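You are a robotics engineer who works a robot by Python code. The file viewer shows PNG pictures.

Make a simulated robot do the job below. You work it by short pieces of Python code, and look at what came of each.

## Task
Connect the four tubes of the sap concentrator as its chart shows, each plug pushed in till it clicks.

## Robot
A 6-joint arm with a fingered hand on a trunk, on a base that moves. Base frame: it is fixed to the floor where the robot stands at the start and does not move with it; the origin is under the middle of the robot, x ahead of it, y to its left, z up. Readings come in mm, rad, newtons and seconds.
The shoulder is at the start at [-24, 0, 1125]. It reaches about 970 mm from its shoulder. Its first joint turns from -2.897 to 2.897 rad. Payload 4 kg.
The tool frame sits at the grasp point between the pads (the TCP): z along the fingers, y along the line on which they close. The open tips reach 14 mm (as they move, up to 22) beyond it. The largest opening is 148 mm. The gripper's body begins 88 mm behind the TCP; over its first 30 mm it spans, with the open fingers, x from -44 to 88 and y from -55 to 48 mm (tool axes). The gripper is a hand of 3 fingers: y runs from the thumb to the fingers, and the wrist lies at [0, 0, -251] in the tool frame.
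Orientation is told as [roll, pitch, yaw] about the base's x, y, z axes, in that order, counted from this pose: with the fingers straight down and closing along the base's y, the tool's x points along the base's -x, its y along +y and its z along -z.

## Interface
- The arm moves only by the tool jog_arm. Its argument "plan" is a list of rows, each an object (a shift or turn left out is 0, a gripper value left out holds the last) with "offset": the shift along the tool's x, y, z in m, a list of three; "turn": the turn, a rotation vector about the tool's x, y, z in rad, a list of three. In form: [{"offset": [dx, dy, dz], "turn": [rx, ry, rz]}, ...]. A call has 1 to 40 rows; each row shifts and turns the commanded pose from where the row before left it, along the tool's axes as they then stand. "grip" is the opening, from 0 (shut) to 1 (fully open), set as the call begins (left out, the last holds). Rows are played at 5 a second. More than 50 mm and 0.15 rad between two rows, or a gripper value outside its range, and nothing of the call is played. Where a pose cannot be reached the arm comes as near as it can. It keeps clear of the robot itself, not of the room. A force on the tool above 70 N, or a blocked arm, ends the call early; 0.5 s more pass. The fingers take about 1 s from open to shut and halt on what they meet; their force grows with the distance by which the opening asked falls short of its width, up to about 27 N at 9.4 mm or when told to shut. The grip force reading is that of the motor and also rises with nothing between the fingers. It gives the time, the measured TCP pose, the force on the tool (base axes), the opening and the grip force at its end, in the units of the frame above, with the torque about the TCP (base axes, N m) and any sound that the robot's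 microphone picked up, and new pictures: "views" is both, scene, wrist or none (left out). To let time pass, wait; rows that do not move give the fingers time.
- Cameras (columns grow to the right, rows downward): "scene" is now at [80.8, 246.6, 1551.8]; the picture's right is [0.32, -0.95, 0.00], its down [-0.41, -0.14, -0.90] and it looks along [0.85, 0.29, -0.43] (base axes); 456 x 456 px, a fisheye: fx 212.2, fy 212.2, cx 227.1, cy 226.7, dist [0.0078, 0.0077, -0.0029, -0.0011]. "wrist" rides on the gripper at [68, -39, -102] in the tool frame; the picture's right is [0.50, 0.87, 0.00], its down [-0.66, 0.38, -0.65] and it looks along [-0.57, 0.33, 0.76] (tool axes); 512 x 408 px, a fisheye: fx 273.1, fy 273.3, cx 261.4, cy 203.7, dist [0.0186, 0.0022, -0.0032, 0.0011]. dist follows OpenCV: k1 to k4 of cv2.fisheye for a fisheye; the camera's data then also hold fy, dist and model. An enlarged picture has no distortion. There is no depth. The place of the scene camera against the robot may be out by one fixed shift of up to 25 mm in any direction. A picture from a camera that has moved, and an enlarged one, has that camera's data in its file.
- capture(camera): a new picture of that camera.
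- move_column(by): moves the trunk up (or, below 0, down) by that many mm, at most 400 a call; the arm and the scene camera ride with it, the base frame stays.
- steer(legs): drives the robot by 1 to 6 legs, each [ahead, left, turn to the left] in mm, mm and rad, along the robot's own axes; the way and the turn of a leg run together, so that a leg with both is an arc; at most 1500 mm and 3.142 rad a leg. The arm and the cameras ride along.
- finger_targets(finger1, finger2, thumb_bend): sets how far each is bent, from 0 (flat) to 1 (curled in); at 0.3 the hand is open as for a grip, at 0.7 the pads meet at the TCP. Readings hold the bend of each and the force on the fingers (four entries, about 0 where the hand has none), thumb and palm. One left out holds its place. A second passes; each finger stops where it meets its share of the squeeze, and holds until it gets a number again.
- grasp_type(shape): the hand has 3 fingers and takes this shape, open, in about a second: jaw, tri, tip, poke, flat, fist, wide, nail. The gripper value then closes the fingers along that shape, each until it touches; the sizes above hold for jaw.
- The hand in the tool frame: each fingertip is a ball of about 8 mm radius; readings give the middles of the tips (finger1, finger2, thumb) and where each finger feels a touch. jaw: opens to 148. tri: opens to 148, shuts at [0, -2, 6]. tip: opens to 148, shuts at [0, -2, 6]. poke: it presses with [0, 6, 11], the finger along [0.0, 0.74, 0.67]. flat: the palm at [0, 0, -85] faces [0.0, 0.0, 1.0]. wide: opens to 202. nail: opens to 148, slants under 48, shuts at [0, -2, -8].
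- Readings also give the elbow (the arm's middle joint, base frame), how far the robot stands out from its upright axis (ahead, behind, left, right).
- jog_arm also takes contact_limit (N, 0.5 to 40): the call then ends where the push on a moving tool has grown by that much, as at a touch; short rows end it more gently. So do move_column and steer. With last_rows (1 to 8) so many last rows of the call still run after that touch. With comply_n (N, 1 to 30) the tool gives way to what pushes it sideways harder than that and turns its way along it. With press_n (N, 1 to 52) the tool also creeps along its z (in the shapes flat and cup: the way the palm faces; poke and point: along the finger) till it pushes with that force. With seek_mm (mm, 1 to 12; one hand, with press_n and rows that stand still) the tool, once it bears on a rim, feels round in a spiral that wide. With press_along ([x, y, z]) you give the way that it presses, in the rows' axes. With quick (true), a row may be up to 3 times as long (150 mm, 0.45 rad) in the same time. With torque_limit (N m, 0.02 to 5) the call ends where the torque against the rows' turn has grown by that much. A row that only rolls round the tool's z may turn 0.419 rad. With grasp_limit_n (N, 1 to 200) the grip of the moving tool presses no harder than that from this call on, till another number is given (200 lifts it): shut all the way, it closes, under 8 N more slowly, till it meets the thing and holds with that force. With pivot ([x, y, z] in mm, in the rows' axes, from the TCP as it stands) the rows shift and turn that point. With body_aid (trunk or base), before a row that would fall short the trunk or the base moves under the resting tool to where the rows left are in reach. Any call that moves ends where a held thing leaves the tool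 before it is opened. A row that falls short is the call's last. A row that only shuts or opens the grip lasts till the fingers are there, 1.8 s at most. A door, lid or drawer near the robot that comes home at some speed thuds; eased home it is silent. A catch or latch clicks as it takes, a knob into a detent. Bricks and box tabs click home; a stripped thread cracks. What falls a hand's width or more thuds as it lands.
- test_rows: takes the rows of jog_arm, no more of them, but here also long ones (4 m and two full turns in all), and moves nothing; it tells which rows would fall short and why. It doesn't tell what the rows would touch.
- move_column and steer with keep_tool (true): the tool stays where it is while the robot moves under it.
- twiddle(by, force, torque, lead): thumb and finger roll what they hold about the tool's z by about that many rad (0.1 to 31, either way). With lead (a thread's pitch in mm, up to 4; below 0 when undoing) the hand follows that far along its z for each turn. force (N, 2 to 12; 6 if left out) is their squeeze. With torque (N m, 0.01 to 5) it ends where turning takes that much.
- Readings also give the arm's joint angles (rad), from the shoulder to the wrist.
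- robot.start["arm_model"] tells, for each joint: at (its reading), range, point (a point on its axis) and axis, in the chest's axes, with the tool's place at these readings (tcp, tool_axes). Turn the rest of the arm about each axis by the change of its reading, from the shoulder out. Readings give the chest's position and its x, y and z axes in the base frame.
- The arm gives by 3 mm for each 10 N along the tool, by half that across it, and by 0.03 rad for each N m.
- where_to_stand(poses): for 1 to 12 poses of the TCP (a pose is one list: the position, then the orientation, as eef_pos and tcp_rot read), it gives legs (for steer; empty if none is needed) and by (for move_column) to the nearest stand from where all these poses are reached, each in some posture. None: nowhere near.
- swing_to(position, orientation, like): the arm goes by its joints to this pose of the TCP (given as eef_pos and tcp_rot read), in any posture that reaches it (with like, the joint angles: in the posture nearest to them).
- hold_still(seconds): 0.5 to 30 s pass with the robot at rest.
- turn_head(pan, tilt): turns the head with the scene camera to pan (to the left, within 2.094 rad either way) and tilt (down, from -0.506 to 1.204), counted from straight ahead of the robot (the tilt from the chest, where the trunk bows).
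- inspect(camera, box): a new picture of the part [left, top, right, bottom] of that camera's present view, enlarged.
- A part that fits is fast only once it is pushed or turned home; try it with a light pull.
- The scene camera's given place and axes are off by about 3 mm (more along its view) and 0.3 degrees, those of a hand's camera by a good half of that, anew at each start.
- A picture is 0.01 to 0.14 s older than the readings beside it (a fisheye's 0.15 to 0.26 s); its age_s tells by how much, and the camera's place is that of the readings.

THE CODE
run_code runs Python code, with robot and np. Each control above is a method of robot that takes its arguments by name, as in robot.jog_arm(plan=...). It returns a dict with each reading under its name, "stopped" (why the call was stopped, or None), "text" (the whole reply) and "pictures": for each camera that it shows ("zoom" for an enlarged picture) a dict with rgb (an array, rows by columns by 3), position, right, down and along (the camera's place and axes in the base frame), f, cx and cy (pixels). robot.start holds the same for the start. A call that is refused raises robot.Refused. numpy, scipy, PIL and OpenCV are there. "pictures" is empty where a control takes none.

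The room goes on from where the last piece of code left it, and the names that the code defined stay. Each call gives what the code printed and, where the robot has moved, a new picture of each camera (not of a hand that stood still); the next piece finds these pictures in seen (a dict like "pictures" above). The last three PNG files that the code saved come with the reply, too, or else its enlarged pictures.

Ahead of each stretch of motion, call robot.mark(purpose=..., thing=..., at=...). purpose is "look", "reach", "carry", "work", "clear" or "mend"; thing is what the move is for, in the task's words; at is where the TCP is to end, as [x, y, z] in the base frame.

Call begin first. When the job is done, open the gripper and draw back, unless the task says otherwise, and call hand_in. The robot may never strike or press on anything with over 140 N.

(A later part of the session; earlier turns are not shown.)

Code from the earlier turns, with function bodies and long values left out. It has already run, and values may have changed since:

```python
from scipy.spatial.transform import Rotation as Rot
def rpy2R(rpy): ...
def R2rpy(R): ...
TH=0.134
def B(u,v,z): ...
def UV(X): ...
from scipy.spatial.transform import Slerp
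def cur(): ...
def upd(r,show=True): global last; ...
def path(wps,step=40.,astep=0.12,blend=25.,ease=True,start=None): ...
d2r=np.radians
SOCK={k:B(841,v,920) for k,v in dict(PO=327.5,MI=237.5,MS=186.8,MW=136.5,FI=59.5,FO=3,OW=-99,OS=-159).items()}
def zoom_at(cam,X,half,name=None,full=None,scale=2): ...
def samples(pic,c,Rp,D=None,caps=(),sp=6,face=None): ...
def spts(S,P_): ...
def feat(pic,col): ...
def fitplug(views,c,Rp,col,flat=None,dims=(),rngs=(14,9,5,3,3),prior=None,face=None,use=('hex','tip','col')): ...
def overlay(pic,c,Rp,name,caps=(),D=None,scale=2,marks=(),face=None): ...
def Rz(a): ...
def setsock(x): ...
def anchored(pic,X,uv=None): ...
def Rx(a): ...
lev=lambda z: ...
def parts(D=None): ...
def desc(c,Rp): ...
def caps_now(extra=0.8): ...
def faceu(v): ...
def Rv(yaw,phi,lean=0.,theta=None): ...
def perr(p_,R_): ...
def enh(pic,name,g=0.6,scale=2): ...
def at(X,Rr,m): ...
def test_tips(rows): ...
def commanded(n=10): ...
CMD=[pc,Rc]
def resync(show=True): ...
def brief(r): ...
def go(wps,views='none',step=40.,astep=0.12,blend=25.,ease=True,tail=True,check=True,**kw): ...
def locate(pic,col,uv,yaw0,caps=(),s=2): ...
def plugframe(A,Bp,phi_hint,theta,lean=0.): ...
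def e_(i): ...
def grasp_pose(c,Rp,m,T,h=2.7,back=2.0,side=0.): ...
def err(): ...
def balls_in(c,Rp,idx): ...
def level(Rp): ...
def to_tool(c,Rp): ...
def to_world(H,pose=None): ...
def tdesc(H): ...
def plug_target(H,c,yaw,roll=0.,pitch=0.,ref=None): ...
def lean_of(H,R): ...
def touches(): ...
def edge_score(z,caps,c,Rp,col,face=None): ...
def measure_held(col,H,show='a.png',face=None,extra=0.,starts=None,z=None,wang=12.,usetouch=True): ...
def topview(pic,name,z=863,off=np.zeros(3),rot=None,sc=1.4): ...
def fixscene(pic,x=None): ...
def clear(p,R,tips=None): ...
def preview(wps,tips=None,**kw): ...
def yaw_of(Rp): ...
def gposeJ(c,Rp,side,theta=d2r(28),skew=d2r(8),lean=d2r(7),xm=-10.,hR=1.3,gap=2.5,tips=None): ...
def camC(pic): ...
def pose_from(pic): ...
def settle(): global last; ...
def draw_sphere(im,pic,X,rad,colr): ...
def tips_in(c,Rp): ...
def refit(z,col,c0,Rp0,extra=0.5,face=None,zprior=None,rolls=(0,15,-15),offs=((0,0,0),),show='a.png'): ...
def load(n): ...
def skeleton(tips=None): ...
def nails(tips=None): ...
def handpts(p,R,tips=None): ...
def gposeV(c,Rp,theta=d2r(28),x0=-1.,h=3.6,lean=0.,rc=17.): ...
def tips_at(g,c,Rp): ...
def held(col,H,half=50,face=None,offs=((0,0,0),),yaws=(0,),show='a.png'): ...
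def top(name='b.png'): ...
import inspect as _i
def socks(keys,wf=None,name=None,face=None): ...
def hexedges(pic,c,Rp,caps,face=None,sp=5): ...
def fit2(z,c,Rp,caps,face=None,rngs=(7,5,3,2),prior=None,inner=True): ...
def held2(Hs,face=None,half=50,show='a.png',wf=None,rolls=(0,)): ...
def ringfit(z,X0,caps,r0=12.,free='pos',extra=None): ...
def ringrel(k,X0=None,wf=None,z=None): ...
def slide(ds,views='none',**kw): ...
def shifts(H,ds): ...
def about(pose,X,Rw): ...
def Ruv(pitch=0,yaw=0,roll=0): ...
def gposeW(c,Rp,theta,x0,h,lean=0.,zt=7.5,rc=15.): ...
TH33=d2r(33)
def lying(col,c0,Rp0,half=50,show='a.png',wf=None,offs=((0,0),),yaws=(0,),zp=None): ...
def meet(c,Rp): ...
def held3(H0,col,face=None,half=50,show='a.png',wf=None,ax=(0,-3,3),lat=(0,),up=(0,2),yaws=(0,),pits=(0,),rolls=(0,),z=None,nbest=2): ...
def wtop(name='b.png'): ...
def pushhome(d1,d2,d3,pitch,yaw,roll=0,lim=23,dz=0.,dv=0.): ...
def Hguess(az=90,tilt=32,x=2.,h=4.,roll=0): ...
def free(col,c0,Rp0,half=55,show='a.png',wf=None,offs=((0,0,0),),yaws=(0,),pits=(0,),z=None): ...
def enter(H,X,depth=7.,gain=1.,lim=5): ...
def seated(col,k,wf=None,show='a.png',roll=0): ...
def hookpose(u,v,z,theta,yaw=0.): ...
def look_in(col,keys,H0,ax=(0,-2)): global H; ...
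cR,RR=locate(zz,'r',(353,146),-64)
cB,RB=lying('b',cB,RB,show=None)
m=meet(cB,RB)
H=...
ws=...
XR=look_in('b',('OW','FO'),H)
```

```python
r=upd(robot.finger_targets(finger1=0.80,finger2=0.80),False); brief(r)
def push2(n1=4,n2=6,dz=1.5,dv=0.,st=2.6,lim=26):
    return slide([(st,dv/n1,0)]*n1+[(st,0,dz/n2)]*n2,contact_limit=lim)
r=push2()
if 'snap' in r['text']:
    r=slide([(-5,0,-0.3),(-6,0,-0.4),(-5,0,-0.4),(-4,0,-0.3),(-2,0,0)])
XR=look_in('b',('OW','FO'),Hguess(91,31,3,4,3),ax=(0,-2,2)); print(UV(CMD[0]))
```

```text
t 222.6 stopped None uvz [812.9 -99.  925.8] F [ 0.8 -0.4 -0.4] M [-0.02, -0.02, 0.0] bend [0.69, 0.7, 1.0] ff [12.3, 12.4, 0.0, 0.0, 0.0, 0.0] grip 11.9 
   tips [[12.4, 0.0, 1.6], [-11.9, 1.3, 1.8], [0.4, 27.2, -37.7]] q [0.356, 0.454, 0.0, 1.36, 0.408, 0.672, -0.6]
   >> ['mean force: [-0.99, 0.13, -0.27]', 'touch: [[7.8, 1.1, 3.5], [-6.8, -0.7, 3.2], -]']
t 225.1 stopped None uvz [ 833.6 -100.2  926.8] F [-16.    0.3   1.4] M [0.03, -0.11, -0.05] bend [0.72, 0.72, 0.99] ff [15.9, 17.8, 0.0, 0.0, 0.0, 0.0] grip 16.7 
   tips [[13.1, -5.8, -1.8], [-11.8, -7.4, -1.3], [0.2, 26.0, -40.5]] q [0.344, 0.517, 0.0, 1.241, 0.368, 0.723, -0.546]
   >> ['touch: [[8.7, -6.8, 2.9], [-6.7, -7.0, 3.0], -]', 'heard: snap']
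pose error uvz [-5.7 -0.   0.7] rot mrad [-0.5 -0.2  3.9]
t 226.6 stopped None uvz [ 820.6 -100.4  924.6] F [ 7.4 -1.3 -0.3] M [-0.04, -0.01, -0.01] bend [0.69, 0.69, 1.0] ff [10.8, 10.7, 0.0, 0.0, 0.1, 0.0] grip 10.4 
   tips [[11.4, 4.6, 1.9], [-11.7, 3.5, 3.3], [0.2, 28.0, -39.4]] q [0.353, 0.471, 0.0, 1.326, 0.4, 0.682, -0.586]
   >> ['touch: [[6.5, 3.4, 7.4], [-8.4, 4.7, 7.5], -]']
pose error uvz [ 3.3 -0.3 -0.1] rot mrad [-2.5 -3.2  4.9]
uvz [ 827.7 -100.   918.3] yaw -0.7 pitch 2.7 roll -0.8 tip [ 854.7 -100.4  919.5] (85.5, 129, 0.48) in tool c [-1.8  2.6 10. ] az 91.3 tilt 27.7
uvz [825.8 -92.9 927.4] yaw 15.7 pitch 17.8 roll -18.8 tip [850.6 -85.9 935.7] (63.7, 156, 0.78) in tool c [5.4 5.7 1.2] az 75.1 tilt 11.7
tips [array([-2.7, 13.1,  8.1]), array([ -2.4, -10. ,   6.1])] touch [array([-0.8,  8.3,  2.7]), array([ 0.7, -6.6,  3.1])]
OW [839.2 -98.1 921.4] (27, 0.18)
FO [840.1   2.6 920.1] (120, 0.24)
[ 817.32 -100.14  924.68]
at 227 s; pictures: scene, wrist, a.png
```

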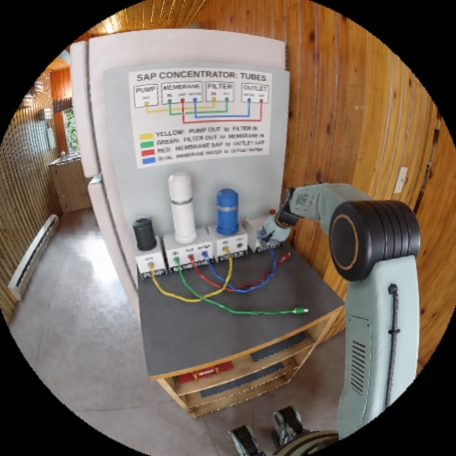

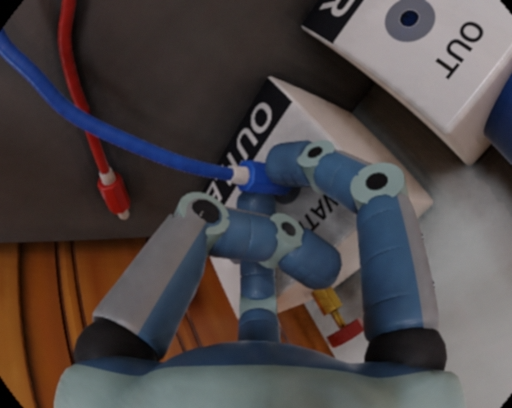

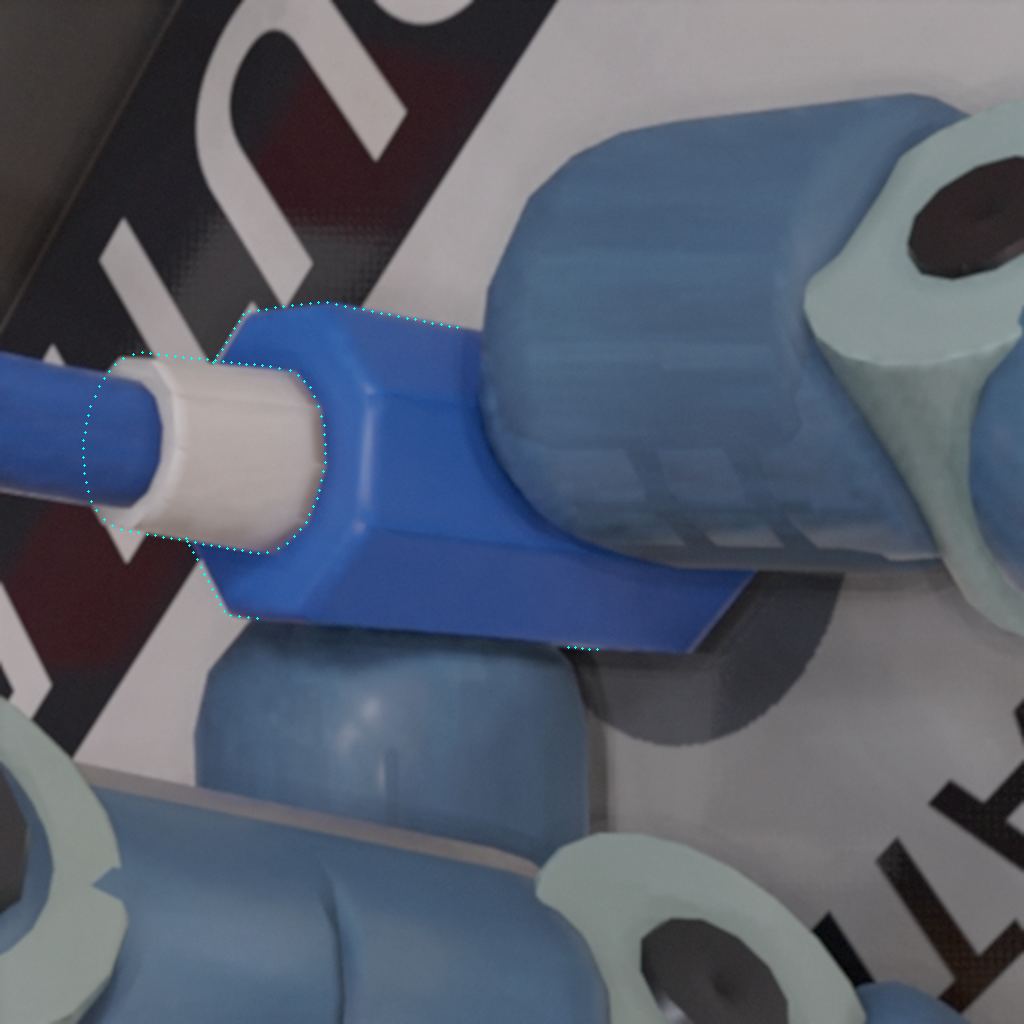

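```python
robot.mark(purpose='clear',thing='blue plug in OUTLET WATER',at=[float(x) for x in CMD[0]+B(-20,0,34)])
r=upd(robot.finger_targets(finger1=0.632,finger2=0.632),False); brief(r)
wf=settle(); seated('b','OW',wf,roll=0,show='c.png')
cR,RR=lying('r',cR,RR,wf=wf,half=40,offs=((0,0),(5,0),(-3,3),(3,-3)))
g=gposeW(cR,RR,TH33,-5,2.6,zt=6.0); pre=(g[0]+B(0,0,26),g[1])
sl=Slerp([0,1],Rot.from_matrix([CMD[1],g[1]]))
ws=[(CMD[0]+B(-9,0,6),CMD[1]),(CMD[0]+B(-18,-4,30),sl(0.04).as_matrix()),(B(772,-146,945),sl(0.75).as_matrix()),pre]
preview(ws,step=24,blend=8); print(clear(*g))
for x in path(ws,24,0.12,8,start=tuple(CMD))+[g]:
    hh=handpts(*x); print(np.round(UV(x[0]),0),'f1',np.round(hh[0][0]),np.round(hh[1][0]),np.round(hh[3][0]),'th',np.round(hh[15][0]),np.round(hh[17][0]),'cam',np.round(hh[50][0]))
```

```text
t 227.9 stopped None uvz [817.6 -99.7 926.2] F [-0.  -1.6  0. ] M [0.0, -0.03, -0.03] bend [0.63, 0.63, 0.99] ff [0.0, 0.1, 0.0, 0.1, 0.0, 0.0] grip 0.0 
   tips [[18.9, 9.9, 6.3], [-19.1, 10.1, 5.4], [1.1, 28.4, -37.5]] q [0.354, 0.466, 0.0, 1.333, 0.4, 0.684, -0.59]
   >> ['mean force: [1.72, 0.02, 0.11]']
b uvz [829.  -99.6 918.1] yaw 0.6 pitch 3.7 roll -0.5 (150.3, 224, 0.38) | ring (array([841.4, -98.7, 920.2]), (42, 0.19), 'rel', array([-12.3,  -0.9,  -2.1]))
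r uvz [ 772.2 -164.5  868.3] yaw -64.4 pitch 0.2 roll 12.2 (184.8, 290, 0.35)
r uvz [ 772.2 -164.5  868.3] yaw -64.4 pitch 0.2 roll 12.2 (184.8, 290, 0.35)
13 rows; table (27.7, 55) box (11.8, 0) wall [91.2, 91.8, 87.1] (67.2, 10) | end ([(27.7, 55), (28.6, 56), (29.9, 0)], [(26.5, 4), (27.5, 3), (30.5, 51)], [(71.8, 6)])
every row is in reach
([(1.7, 55), (2.6, 56), (3.9, 0)], [(26.5, 4), (27.5, 3), (29.6, 51)], [(71.8, 6)])
[ 809. -101.  932.] f1 [820. -82. 932.] [815. -72. 953.] [808. -58. 983.] th [ 768. -100.  957.] [ 733. -102.  990.] cam [ 719.  -30. 1005.]
[ 801. -104.  951.] f1 [813. -85. 951.] [808. -75. 972.] [ 802.  -61. 1001.] th [ 760. -102.  976.] [ 724. -102. 1008.] cam [ 714.  -30. 1024.]
[ 796. -109.  954.] f1 [810. -92. 953.] [806. -81. 975.] [ 802.  -66. 1004.] th [ 755. -103.  978.] [ 720.  -99. 1011.] cam [ 717.  -26. 1026.]
[ 792. -115.  952.] f1 [808. -99. 952.] [806. -88. 973.] [ 802.  -72. 1002.] th [ 753. -104.  977.] [ 718.  -97. 1009.] cam [ 722.  -24. 1024.]
[ 789. -120.  951.] f1 [ 806. -107.  951.] [805. -95. 972.] [ 803.  -79. 1001.] th [ 750. -106.  975.] [ 716.  -94. 1007.] cam [ 729.  -22. 1022.]
[ 785. -126.  950.] f1 [ 804. -114.  949.] [ 803. -103.  970.] [803. -86. 999.] th [ 748. -107.  974.] [ 716.  -92. 1006.] cam [ 736.  -21. 1020.]
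[ 781. -132.  948.] f1 [ 801. -122.  948.] [ 802. -110.  969.] [804. -94. 998.] th [ 747. -109.  972.] [ 716.  -90. 1004.] cam [ 744.  -22. 1018.]
[ 778. -137.  947.] f1 [ 799. -130.  947.] [ 800. -118.  968.] [ 804. -102.  996.] th [ 745. -111.  971.] [ 717.  -89. 1002.] cam [ 752.  -24. 1016.]
[ 774. -143.  946.] f1 [ 796. -138.  946.] [ 799. -127.  967.] [ 804. -111.  995.] th [ 745. -113.  969.] [ 719.  -88. 1001.] cam [ 760.  -27. 1014.]
[ 771. -147.  936.] f1 [ 793. -144.  936.] [ 797. -133.  957.] [ 804. -118.  985.] th [ 745. -114.  959.] [722. -86. 991.] cam [ 770.  -30. 1004.]
[ 768. -149.  918.] f1 [ 791. -149.  918.] [ 796. -138.  939.] [ 804. -124.  967.] th [ 746. -113.  941.] [726. -83. 972.] cam [780. -33. 986.]
[ 767. -151.  904.] f1 [ 789. -152.  904.] [ 795. -142.  925.] [ 804. -128.  954.] th [ 748. -113.  927.] [730. -81. 958.] cam [787. -35. 972.]
[ 766. -151.  898.] f1 [ 788. -154.  898.] [ 795. -144.  919.] [ 804. -130.  947.] th [ 748. -113.  920.] [732. -80. 951.] cam [791. -37. 965.]
[ 766. -151.  872.] f1 [ 788. -154.  872.] [ 795. -144.  893.] [ 804. -130.  921.] th [ 748. -113.  894.] [732. -80. 925.] cam [791. -37. 939.]
at 228 s; pictures: scene, wrist, c.png, a.png
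```

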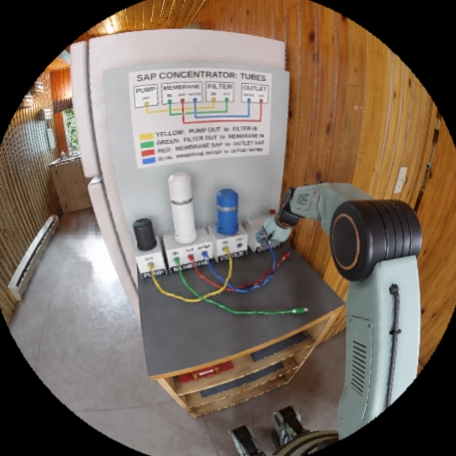

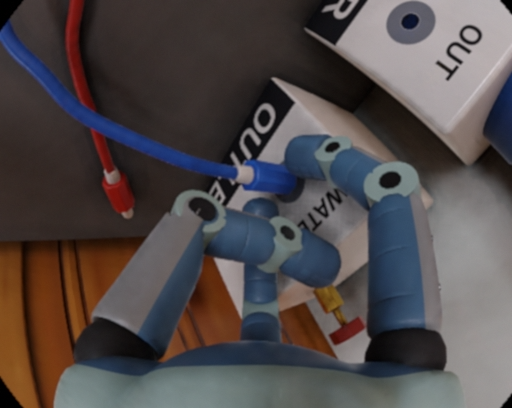

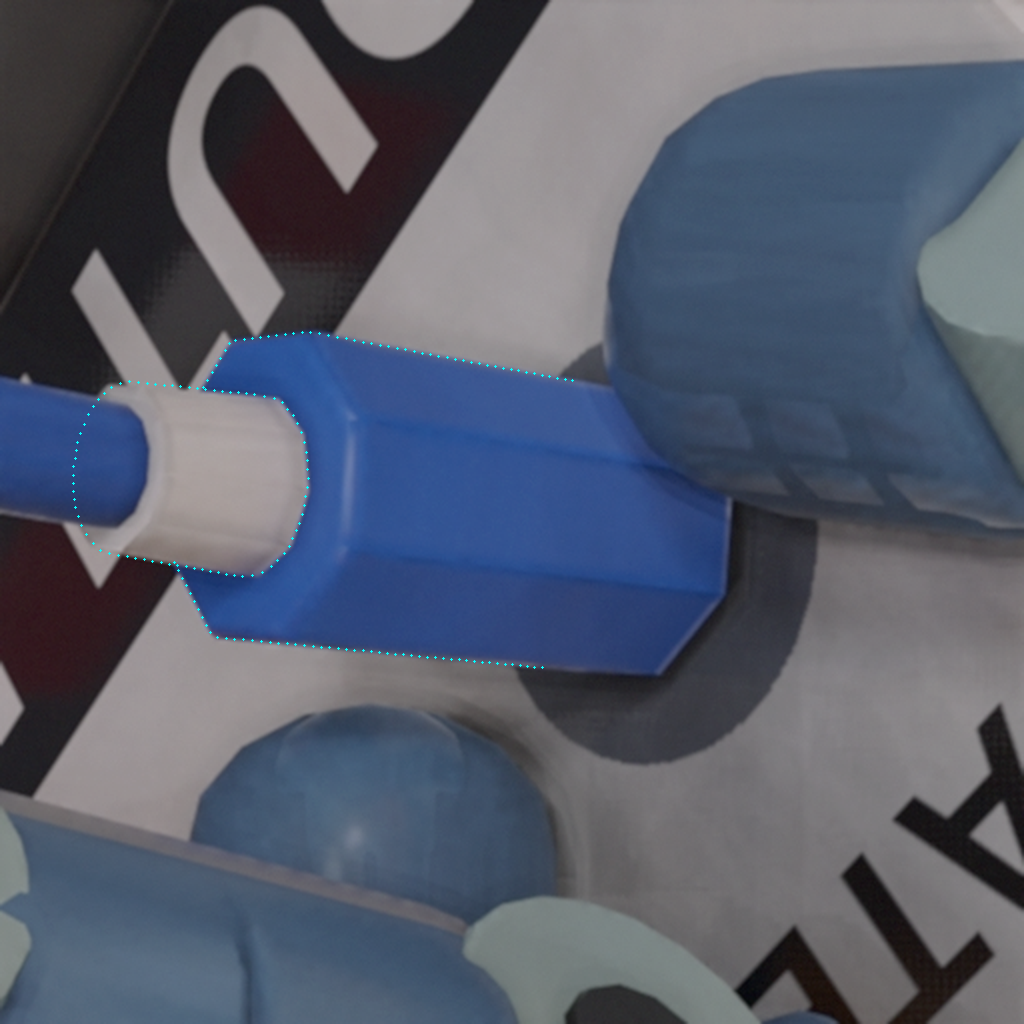

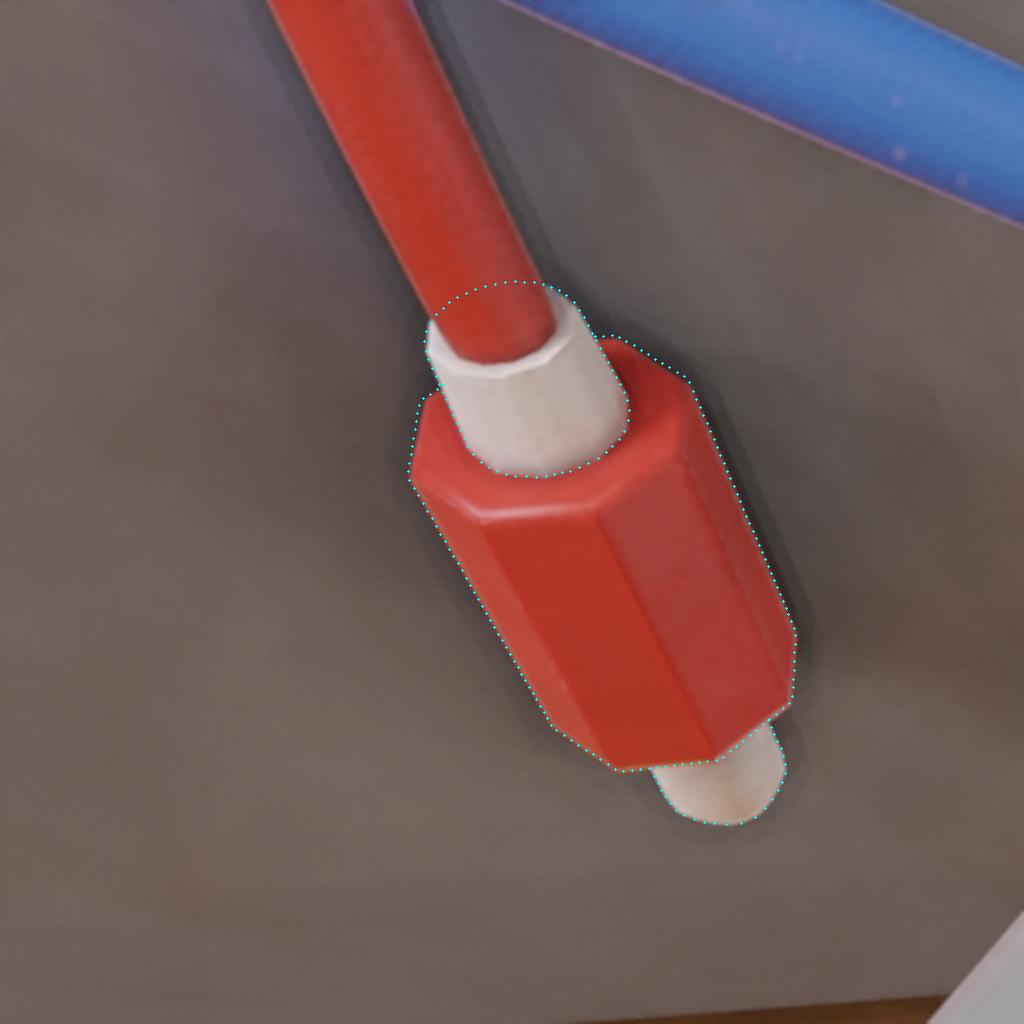

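```python
robot.mark(purpose='reach',thing='red tube, right plug',at=[float(x) for x in g[0]])
r=go(ws,step=24,blend=8)
assert not r['stopped']
cR,RR=lying('r',cR,RR,offs=((0,0),(-2,0)))
```

```text
t 231.0 stopped None uvz [ 764.6 -150.1  899.7] F [ 0.3 -0.2  1.2] M [-0.02, 0.01, 0.04] bend [0.63, 0.63, 1.0] ff [0.0, 0.1, 0.0, 0.0, 0.0, 0.1] grip 0.1 
   tips [[18.9, 9.9, 6.3], [-19.1, 10.1, 5.4], [1.1, 28.4, -37.5]] q [0.208, 0.478, 0.0, 1.401, -0.599, 0.789, 1.295]
pose error uvz [-1.3  1.2  1.9] rot mrad [-2.2  2.3  2.5]
r uvz [ 770.  -164.2  868.1] yaw -64.6 pitch 0.1 roll 0.8 (82.1, 157, 0.58)
r uvz [ 770.  -164.4  867.9] yaw -64.6 pitch 0.2 roll 1.0 (79.0, 160, 0.71)
at 231 s; pictures: scene, wrist, a.png
```

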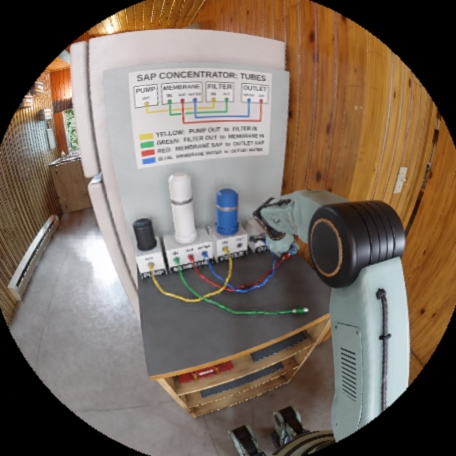

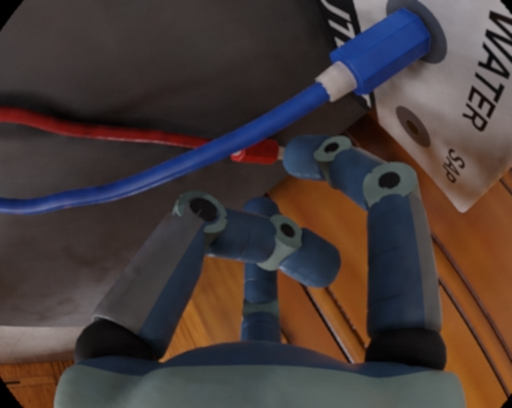

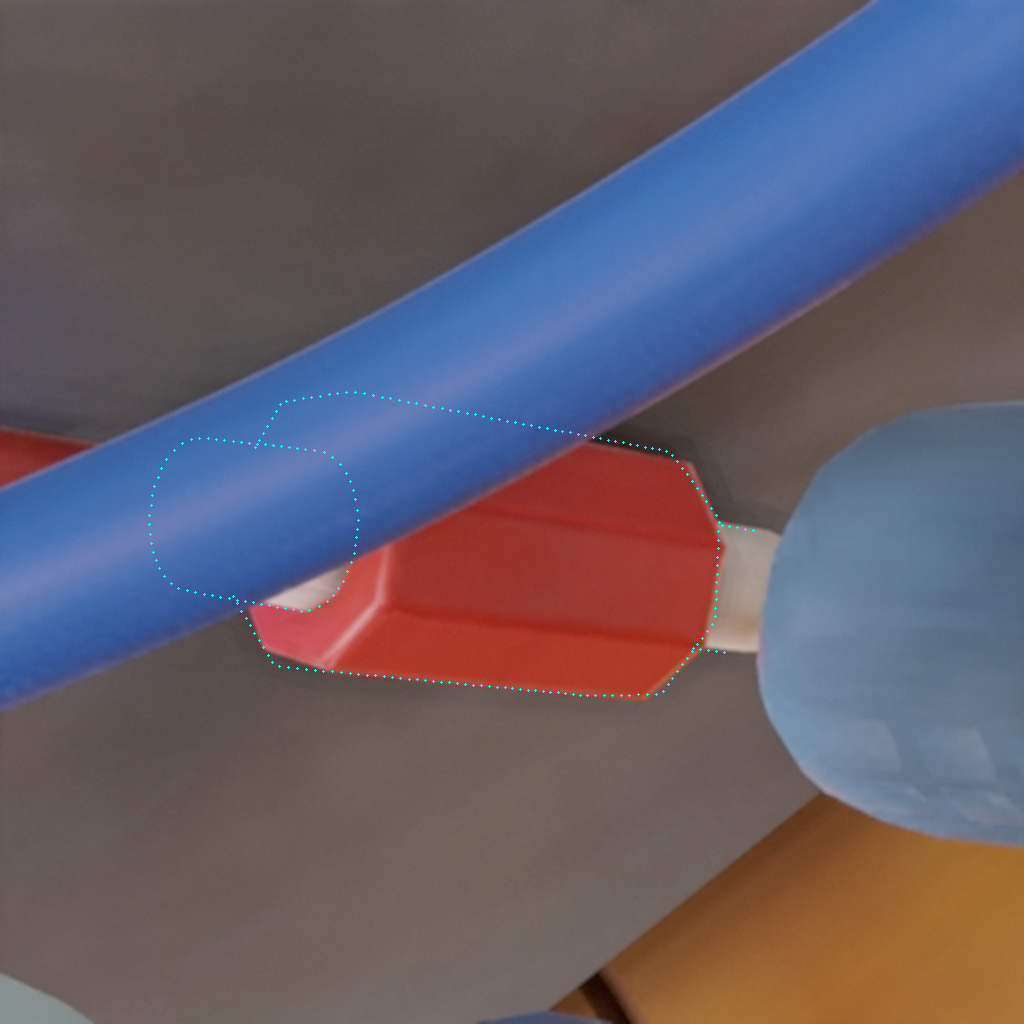

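```python
cR=B(770.6,-164.4,868.0); RR=Rz(TH+d2r(-64.5))@Rx(d2r(12))
g=gposeW(cR,RR,TH33,-5,2.4,zt=6.0)
r=go([(g[0]-err()*0.4,g[1])],step=12)
wf=settle()
cR,RR=free('r',cR,RR,half=50,wf=wf,offs=((0,0,0),(-2,0,0),(2,0,0))); m=meet(cR,RR)
```

```text
t 232.3 stopped None uvz [ 764.2 -150.1  872.1] F [-0.3 -0.2 -0.5] M [0.0, -0.02, 0.04] bend [0.63, 0.63, 1.0] ff [0.0, 0.0, 0.0, 0.0, 0.0, 0.0] grip 0.0 
   tips [[18.9, 9.9, 6.3], [-19.1, 10.1, 5.4], [1.1, 28.4, -37.5]] q [0.208, 0.508, 0.0, 1.433, -0.635, 0.738, 1.346]
pose error uvz [-0.4  2.5  1.5] rot mrad [-2.2  2.3  6.5]
r uvz [ 770.7 -167.1  867.4] yaw -63.9 pitch 0.4 roll 16.2 (138.8, 234, 0.55)
r uvz [ 770.7 -167.   867.4] yaw -63.9 pitch 0.4 roll 16.2 (138.8, 234, 0.55)
tips [array([-6.4, 21.1,  4.2]), array([ -6.9, -16.9,   5.2])] meet [-8.7  2.2  3.2] [(1.4, 55), (2.4, 56), (3.5, 0)]
at 232 s; pictures: scene, wrist, a.png
```

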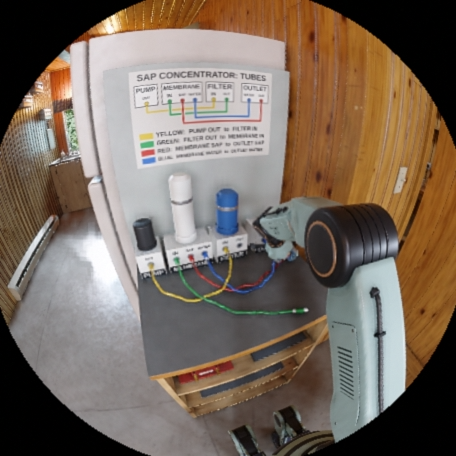

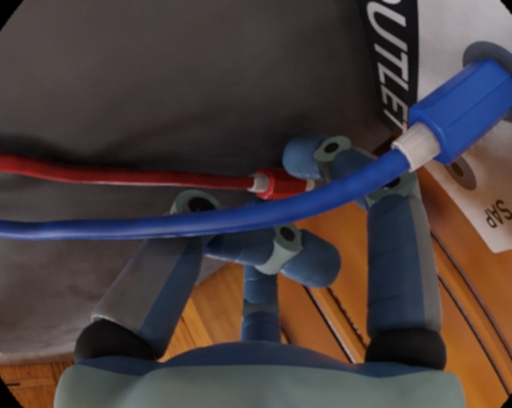

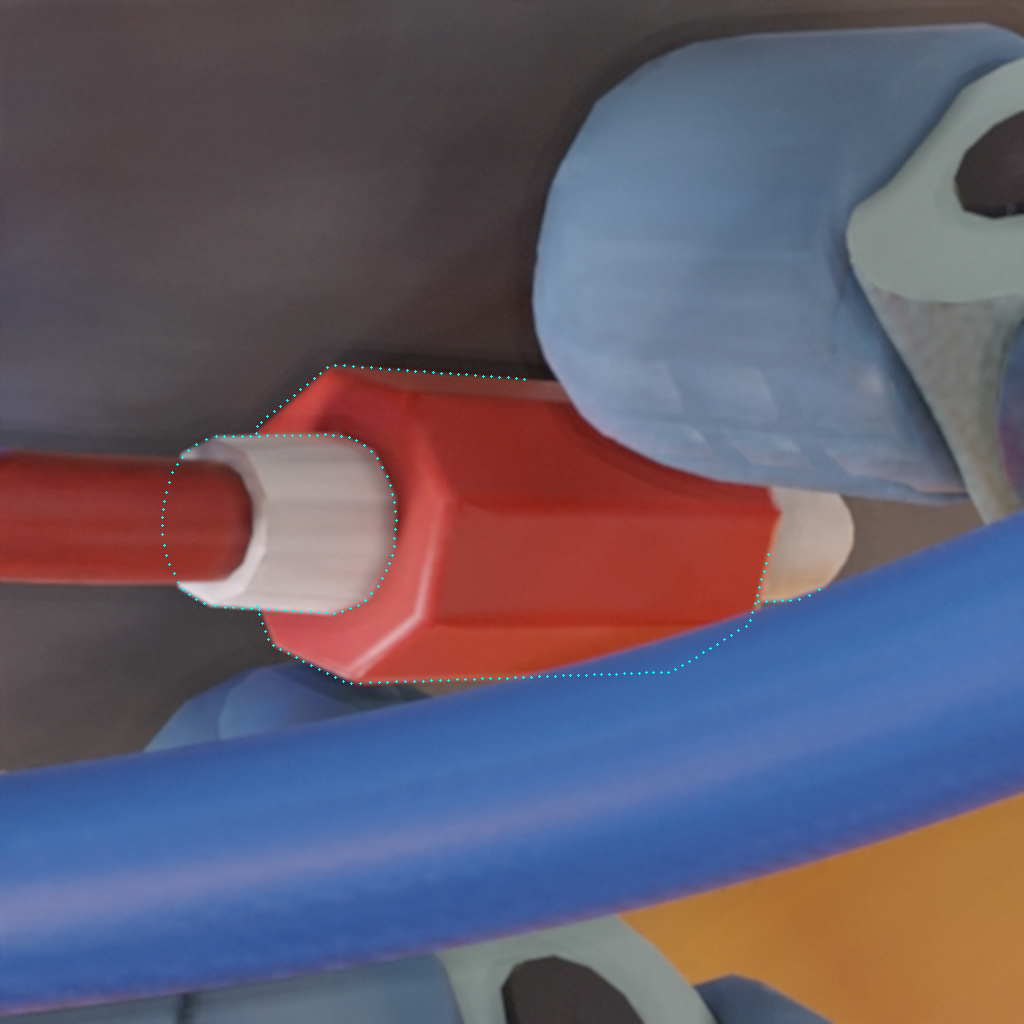

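```python
d=UV(level(RR)@np.array([3.2,-0.8,-0.9])); r=slide([tuple(d)])
cR,RR=free('r',cR,RR,half=50,offs=((0,0,0),(-2,0,0)),show=None); m=meet(cR,RR)
if 0.7<m[2]<3.0 and abs(m[1]-1)<2 and -7<m[0]<-3:
    r=upd(robot.finger_targets(finger1=0.778,finger2=0.778),False); brief(r)
    H,z=held3(Hguess(90,33,4,3.5,14),'r',ax=(0,-2.5,2.5),up=(0,))
```

```text
t 232.8 stopped None uvz [ 763.4 -154.4  870.2] F [-0.2  0.5 -0.2] M [0.04, -0.03, 0.01] bend [0.63, 0.63, 0.99] ff [0.1, 0.0, 0.0, 0.0, 0.0, 0.1] grip 0.1 
   tips [[18.9, 9.9, 6.3], [-19.1, 10.1, 5.4], [1.1, 28.4, -37.5]] q [0.213, 0.515, 0.0, 1.424, -0.634, 0.74, 1.347]
pose error uvz [-1.9  1.5  0.5] rot mrad [-3.6  2.7 -2.5]
r uvz [ 771.8 -166.7  865.9] yaw -64.0 pitch 0.3 roll 16.1 (140.6, 245, 0.54)
r uvz [ 771.8 -166.7  865.9] yaw -64.0 pitch 0.3 roll 16.1 (140.6, 245, 0.54)
tips [array([-3.8, 19.8,  3.5]), array([ -4.6, -18.2,   4.4])] meet [-6.2  1.   2.5] [(-0.7, 55), (0.2, 56), (1.4, 0)]
t 233.9 stopped None uvz [ 764.3 -153.9  870.8] F [ 0.1 -1.8  3.3] M [0.0, -0.05, 0.02] bend [0.68, 0.68, 1.0] ff [12.5, 11.2, 0.0, 0.0, 0.0, 0.1] grip 11.6 
   tips [[13.0, 5.0, 4.3], [-13.0, 4.0, 4.2], [0.3, 27.4, -39.9]] q [0.213, 0.513, 0.0, 1.424, -0.635, 0.74, 1.347]
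   >> ['mean force: [0.49, -1.03, 2.79]', 'touch: [[9.4, 3.0, 6.5], [-8.3, 3.7, 5.3], -]']
uvz [ 769.9 -161.1  867.2] yaw -63.4 pitch 1.4 roll 15.2 tip [ 782.  -185.2  867.9] (107.2, 182, 0.49) in tool c [-0.6  5.5  9. ] az 88.4 tilt 32.0
uvz [ 768.7 -160.4  866.4] yaw -68.6 pitch -3.8 roll 15.8 tip [ 778.6 -185.5  864.6] (106.4, 166, 0.43) in tool c [-1.3  4.2  9.1] az 94.8 tilt 37.1
tips [array([-2.7, 13.6,  3.6]), array([ -4.2, -12.3,   3.1])] touch [array([-3.3, 10.1,  0.7]), array([-3.7, -7.6,  2.1])]
at 234 s; pictures: scene, wrist, a.png
```

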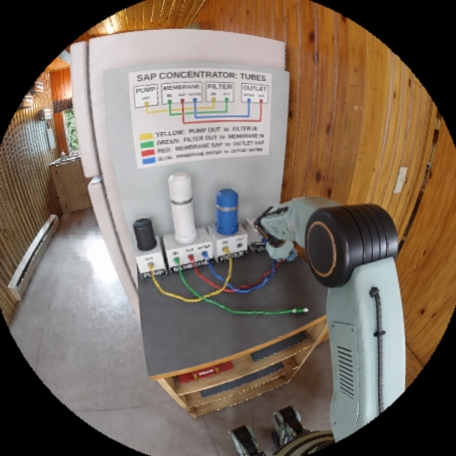

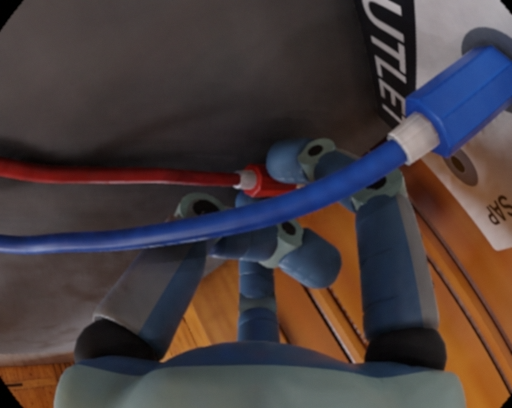

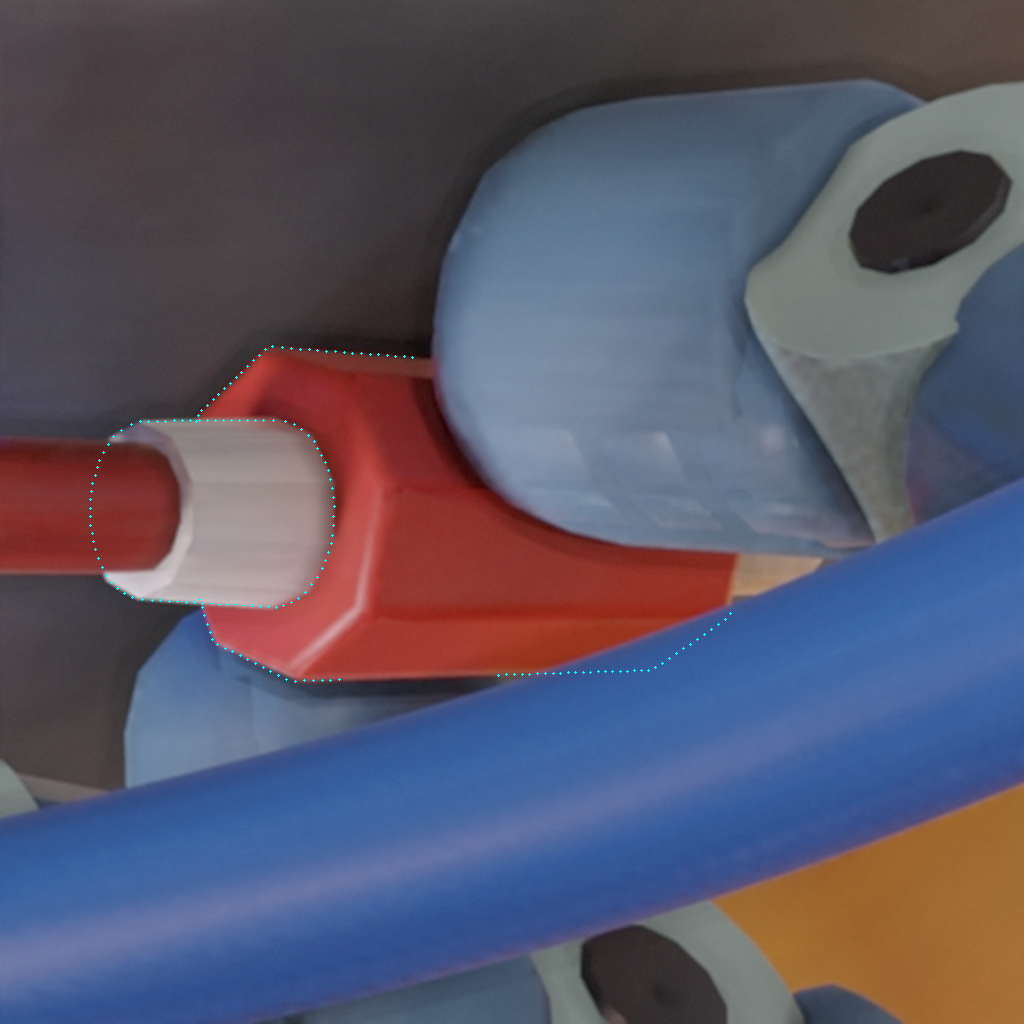

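```python
robot.mark(purpose='carry',thing='red plug to OUTLET SAP',at=[float(x) for x in plug_target(H,SOCK['OS']-B(13,0,0),0.)[0]])
ro=d2r(-6)
ws=[(CMD[0]+B(0,0,16),CMD[1]),plug_target(H,B(774,-163,906),d2r(-48),roll=ro*0.3),plug_target(H,B(786,-162,918),d2r(-12),roll=ro),plug_target(H,B(794,-160,919.5),d2r(1.5),roll=ro,pitch=d2r(-1.5)),plug_target(H,B(801.5,-160,919.5),d2r(1.5),roll=ro,pitch=d2r(-1.5))]
preview(ws,step=24,astep=0.125,blend=8)
r=go(ws,step=24,astep=0.125,blend=8)
XR=look_in('r',('OS','OW'),Hguess(90,30,3.5,3.5,12))
_=top()
```

```text
12 rows; table (9.9, 56) box (30.0, 51) wall [70.4, 68.2, 64.2] (45.9, 10) | end ([(51.7, 55), (53.5, 56), (54.0, 0)], [(33.9, 0), (34.8, 1), (34.8, 6)], [(45.9, 10)])
every row is in reach
t 236.9 stopped None uvz [ 791.3 -157.6  924.8] F [-0.5 -0.  -0.5] M [-0.02, 0.01, -0.03] bend [0.68, 0.7, 1.0] ff [9.9, 9.8, 0.0, 0.1, 0.1, 0.0] grip 9.5 
   tips [[13.5, 4.2, 3.7], [-11.9, 1.7, 1.8], [-0.2, 28.1, -38.8]] q [0.433, 0.442, 0.0, 1.4, 0.38, 0.616, -0.682]
   >> ['touch: [[7.9, 3.3, 4.7], [-8.0, 0.8, 7.0], -]']
pose error uvz [-0.8  1.4  0.5] rot mrad [ 0.8 -2.7 -5.3]
uvz [ 807.6 -166.   913.1] yaw -4.5 pitch 8.5 roll 1.5 tip [ 834.3 -168.1  917.1] (55.1, 114, 0.74) in tool c [-8.3  7.4 18.7] az 95.7 tilt 22.6
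uvz [ 799.3 -158.4  919.7] yaw -4.4 pitch -1.0 roll 3.7 tip [ 826.3 -160.5  919.2] (46.9, 112, 0.8) in tool c [-1.3  3.9  8.3] az 95.0 tilt 32.1
tips [array([-12.2,  21.8,   9.3]), array([-13.3,  -3.7,  11.9])] touch [array([-12. ,  16.1,   8.5]), array([-11.7,  -0.1,   6.7])]
OS [ 840.6 -158.9  920. ] (33, 0.1)
OW [840.2 -99.3 919.9] (91, 0.22)
at 237 s; pictures: scene, wrist, a.png, b.png
```

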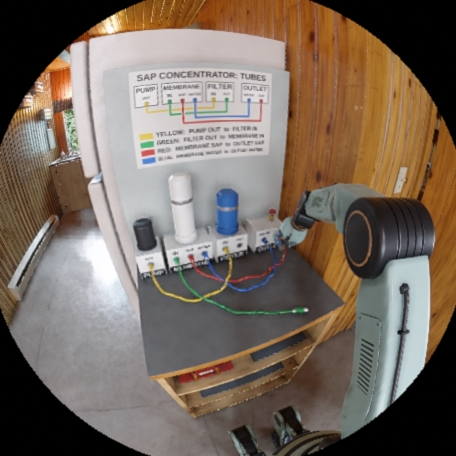

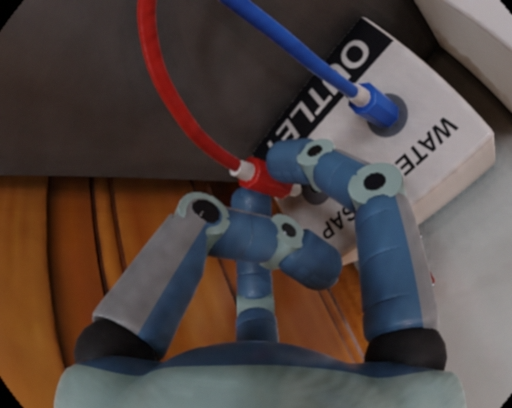

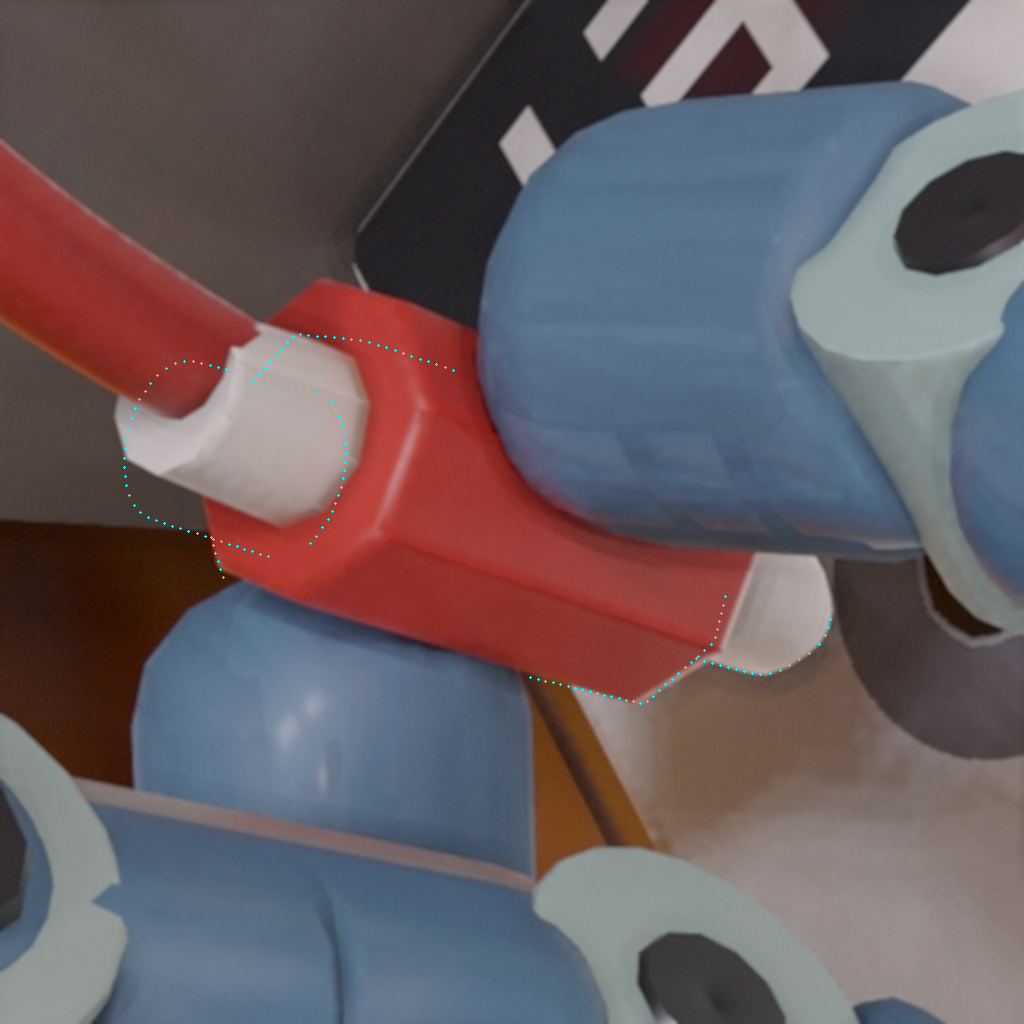

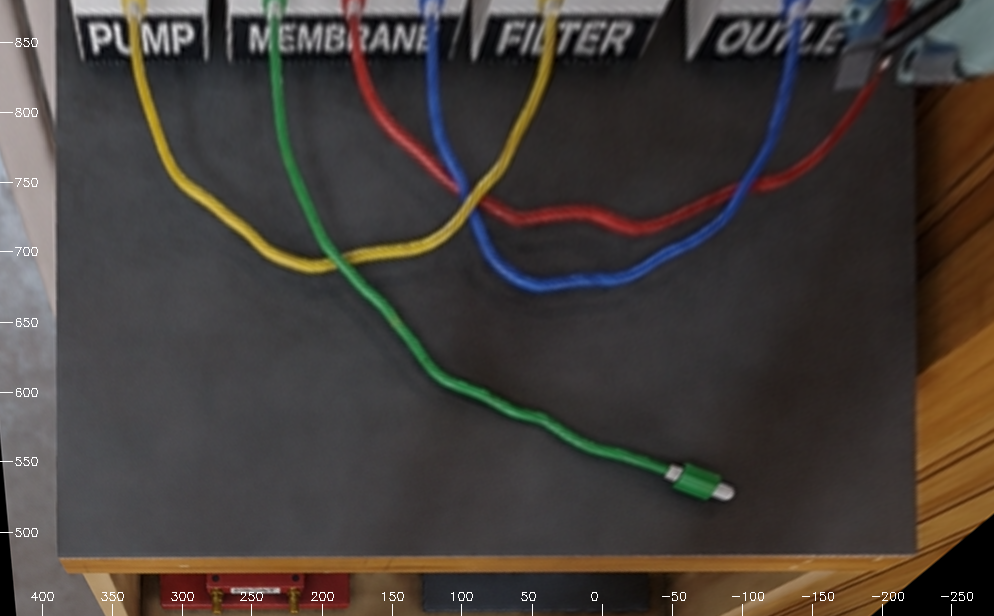

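```python
Hs=[Hguess(az,tl,3.0,4.5,ro_) for az,tl,ro_ in((106,28,5),(102,24,5),(110,31,5))]
wf=settle(); z=zoom_at('wrist',to_world(Hs[0])[0],50,None,wf); caps=caps_now(0.5); out=[]
for H_ in Hs:
    cs,R0=to_world(H_); a_=R0[:,0]; pr=lambda c,R:list((c-cs)*0.3)+list(np.cross(R[:,0],a_)*3)
    try:
        c2,Rp2,D,q=fitplug([(z,caps)],cs,R0,'r',rngs=(18,10,6),prior=pr,face=840); c2,Rp2,q=fit2(z,c2,Rp2,caps,840); out.append((q[0],c2,Rp2,q))
    except Exception as e: pass
out.sort(key=lambda x:-x[0])
for sc,c2,Rp2,q in out: print(desc(c2,Rp2),'tip',np.round(UV(c2+27*Rp2[:,0]),1),q,tdesc(to_tool(c2,Rp2)))
sc,c2,Rp2,q=out[0]; H=to_tool(c2,Rp2); print(tips_in(c2,Rp2)[:2])
zz=dict(z); zz['rgb']=(255*(z['rgb']/255.)**0.7).astype(np.uint8); _=overlay(zz,c2,Rp2,'a.png',caps=caps,face=840)
```

```text
uvz [ 800.1 -158.9  917.9] yaw -10.0 pitch 6.6 roll 6.1 tip [ 826.6 -163.6  921. ] (130.7, 210, 0.58) in tool c [  3.8 -10.1   2.8] az 244.9 tilt 29.5
uvz [ 784.1 -149.3  936.8] yaw 57.2 pitch 63.5 roll -0.9 tip [ 790.6 -139.1  961. ] (58.7, 182, 0.92) in tool c [-7.3 14.1  2.5] az 155.3 tilt 33.1
uvz [ 791.6 -166.7  921.4] yaw -150.3 pitch -29.6 roll -7.1 tip [ 771.3 -178.3  908. ] (45.9, 141, 0.9) in tool c [-0.1 -6.8 -8.1] az 17.1 tilt -59.6
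[array([-14.1,   9.3,  -3.8]), array([-6.2, -0.3, 18.6])]
at 237 s; pictures: a.png
```

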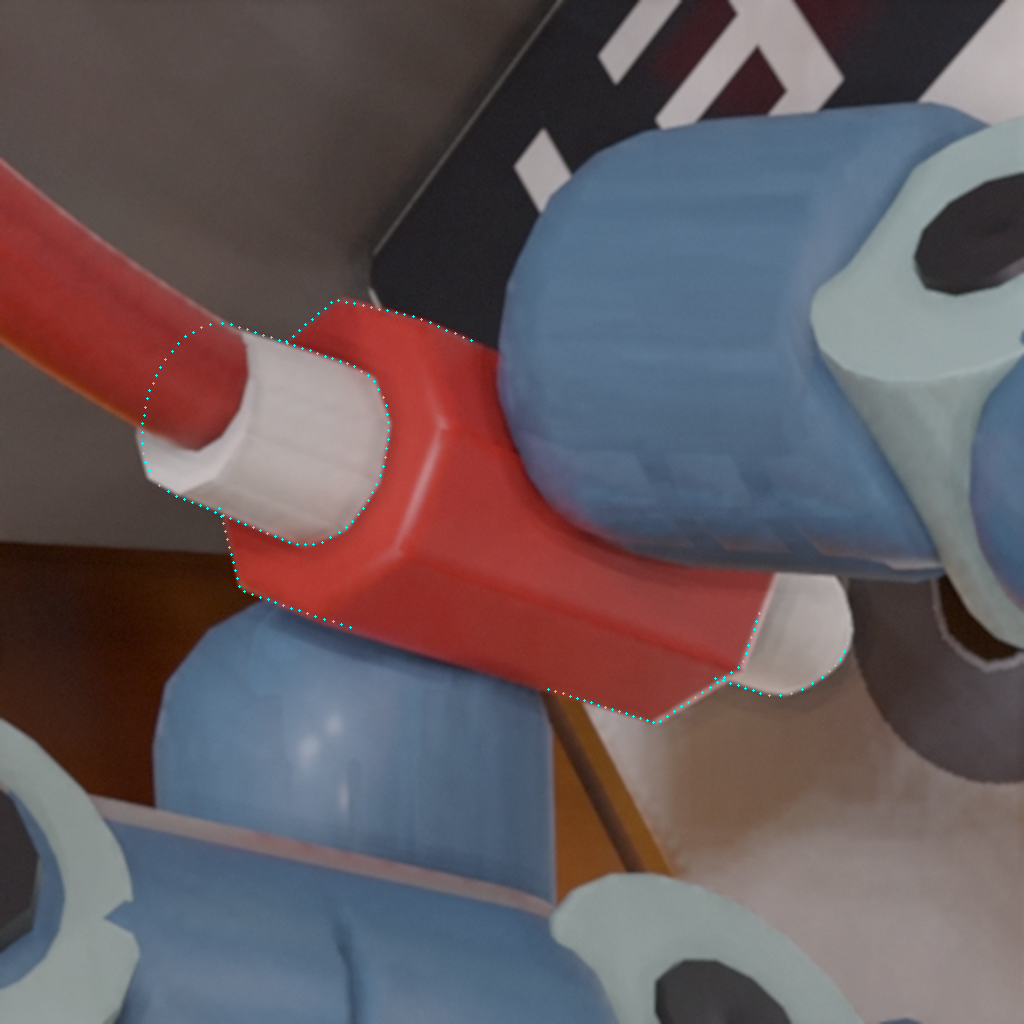

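```python
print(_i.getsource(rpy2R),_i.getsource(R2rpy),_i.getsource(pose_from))
R0=np.diag([-1.,1.,-1.])
perr(*CMD)
H=to_tool(c2,Rp2); print(tdesc(H),tips_in(c2,Rp2)[:2])
import types
used=set()
for k,f in list(globals().items()):
    if isinstance(f,types.FunctionType) and f.__globals__ is globals(): used|={n for n in f.__code__.co_names if n in globals() and not callable(globals()[n]) and not isinstance(globals()[n],types.ModuleType)}
print(sorted(used))
```

```text
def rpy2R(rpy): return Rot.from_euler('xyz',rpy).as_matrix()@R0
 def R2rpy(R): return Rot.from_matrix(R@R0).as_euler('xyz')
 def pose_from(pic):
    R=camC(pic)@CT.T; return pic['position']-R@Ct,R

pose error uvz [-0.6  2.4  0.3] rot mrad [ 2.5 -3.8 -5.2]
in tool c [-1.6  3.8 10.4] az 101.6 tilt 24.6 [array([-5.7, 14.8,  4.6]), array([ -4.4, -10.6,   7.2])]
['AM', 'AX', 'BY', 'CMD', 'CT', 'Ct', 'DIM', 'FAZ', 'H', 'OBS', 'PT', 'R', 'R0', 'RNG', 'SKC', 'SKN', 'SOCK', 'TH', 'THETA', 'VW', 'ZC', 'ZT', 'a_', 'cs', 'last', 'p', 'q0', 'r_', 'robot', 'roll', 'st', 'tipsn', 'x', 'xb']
at 237 s; pictures: none, as the robot has not moved
```

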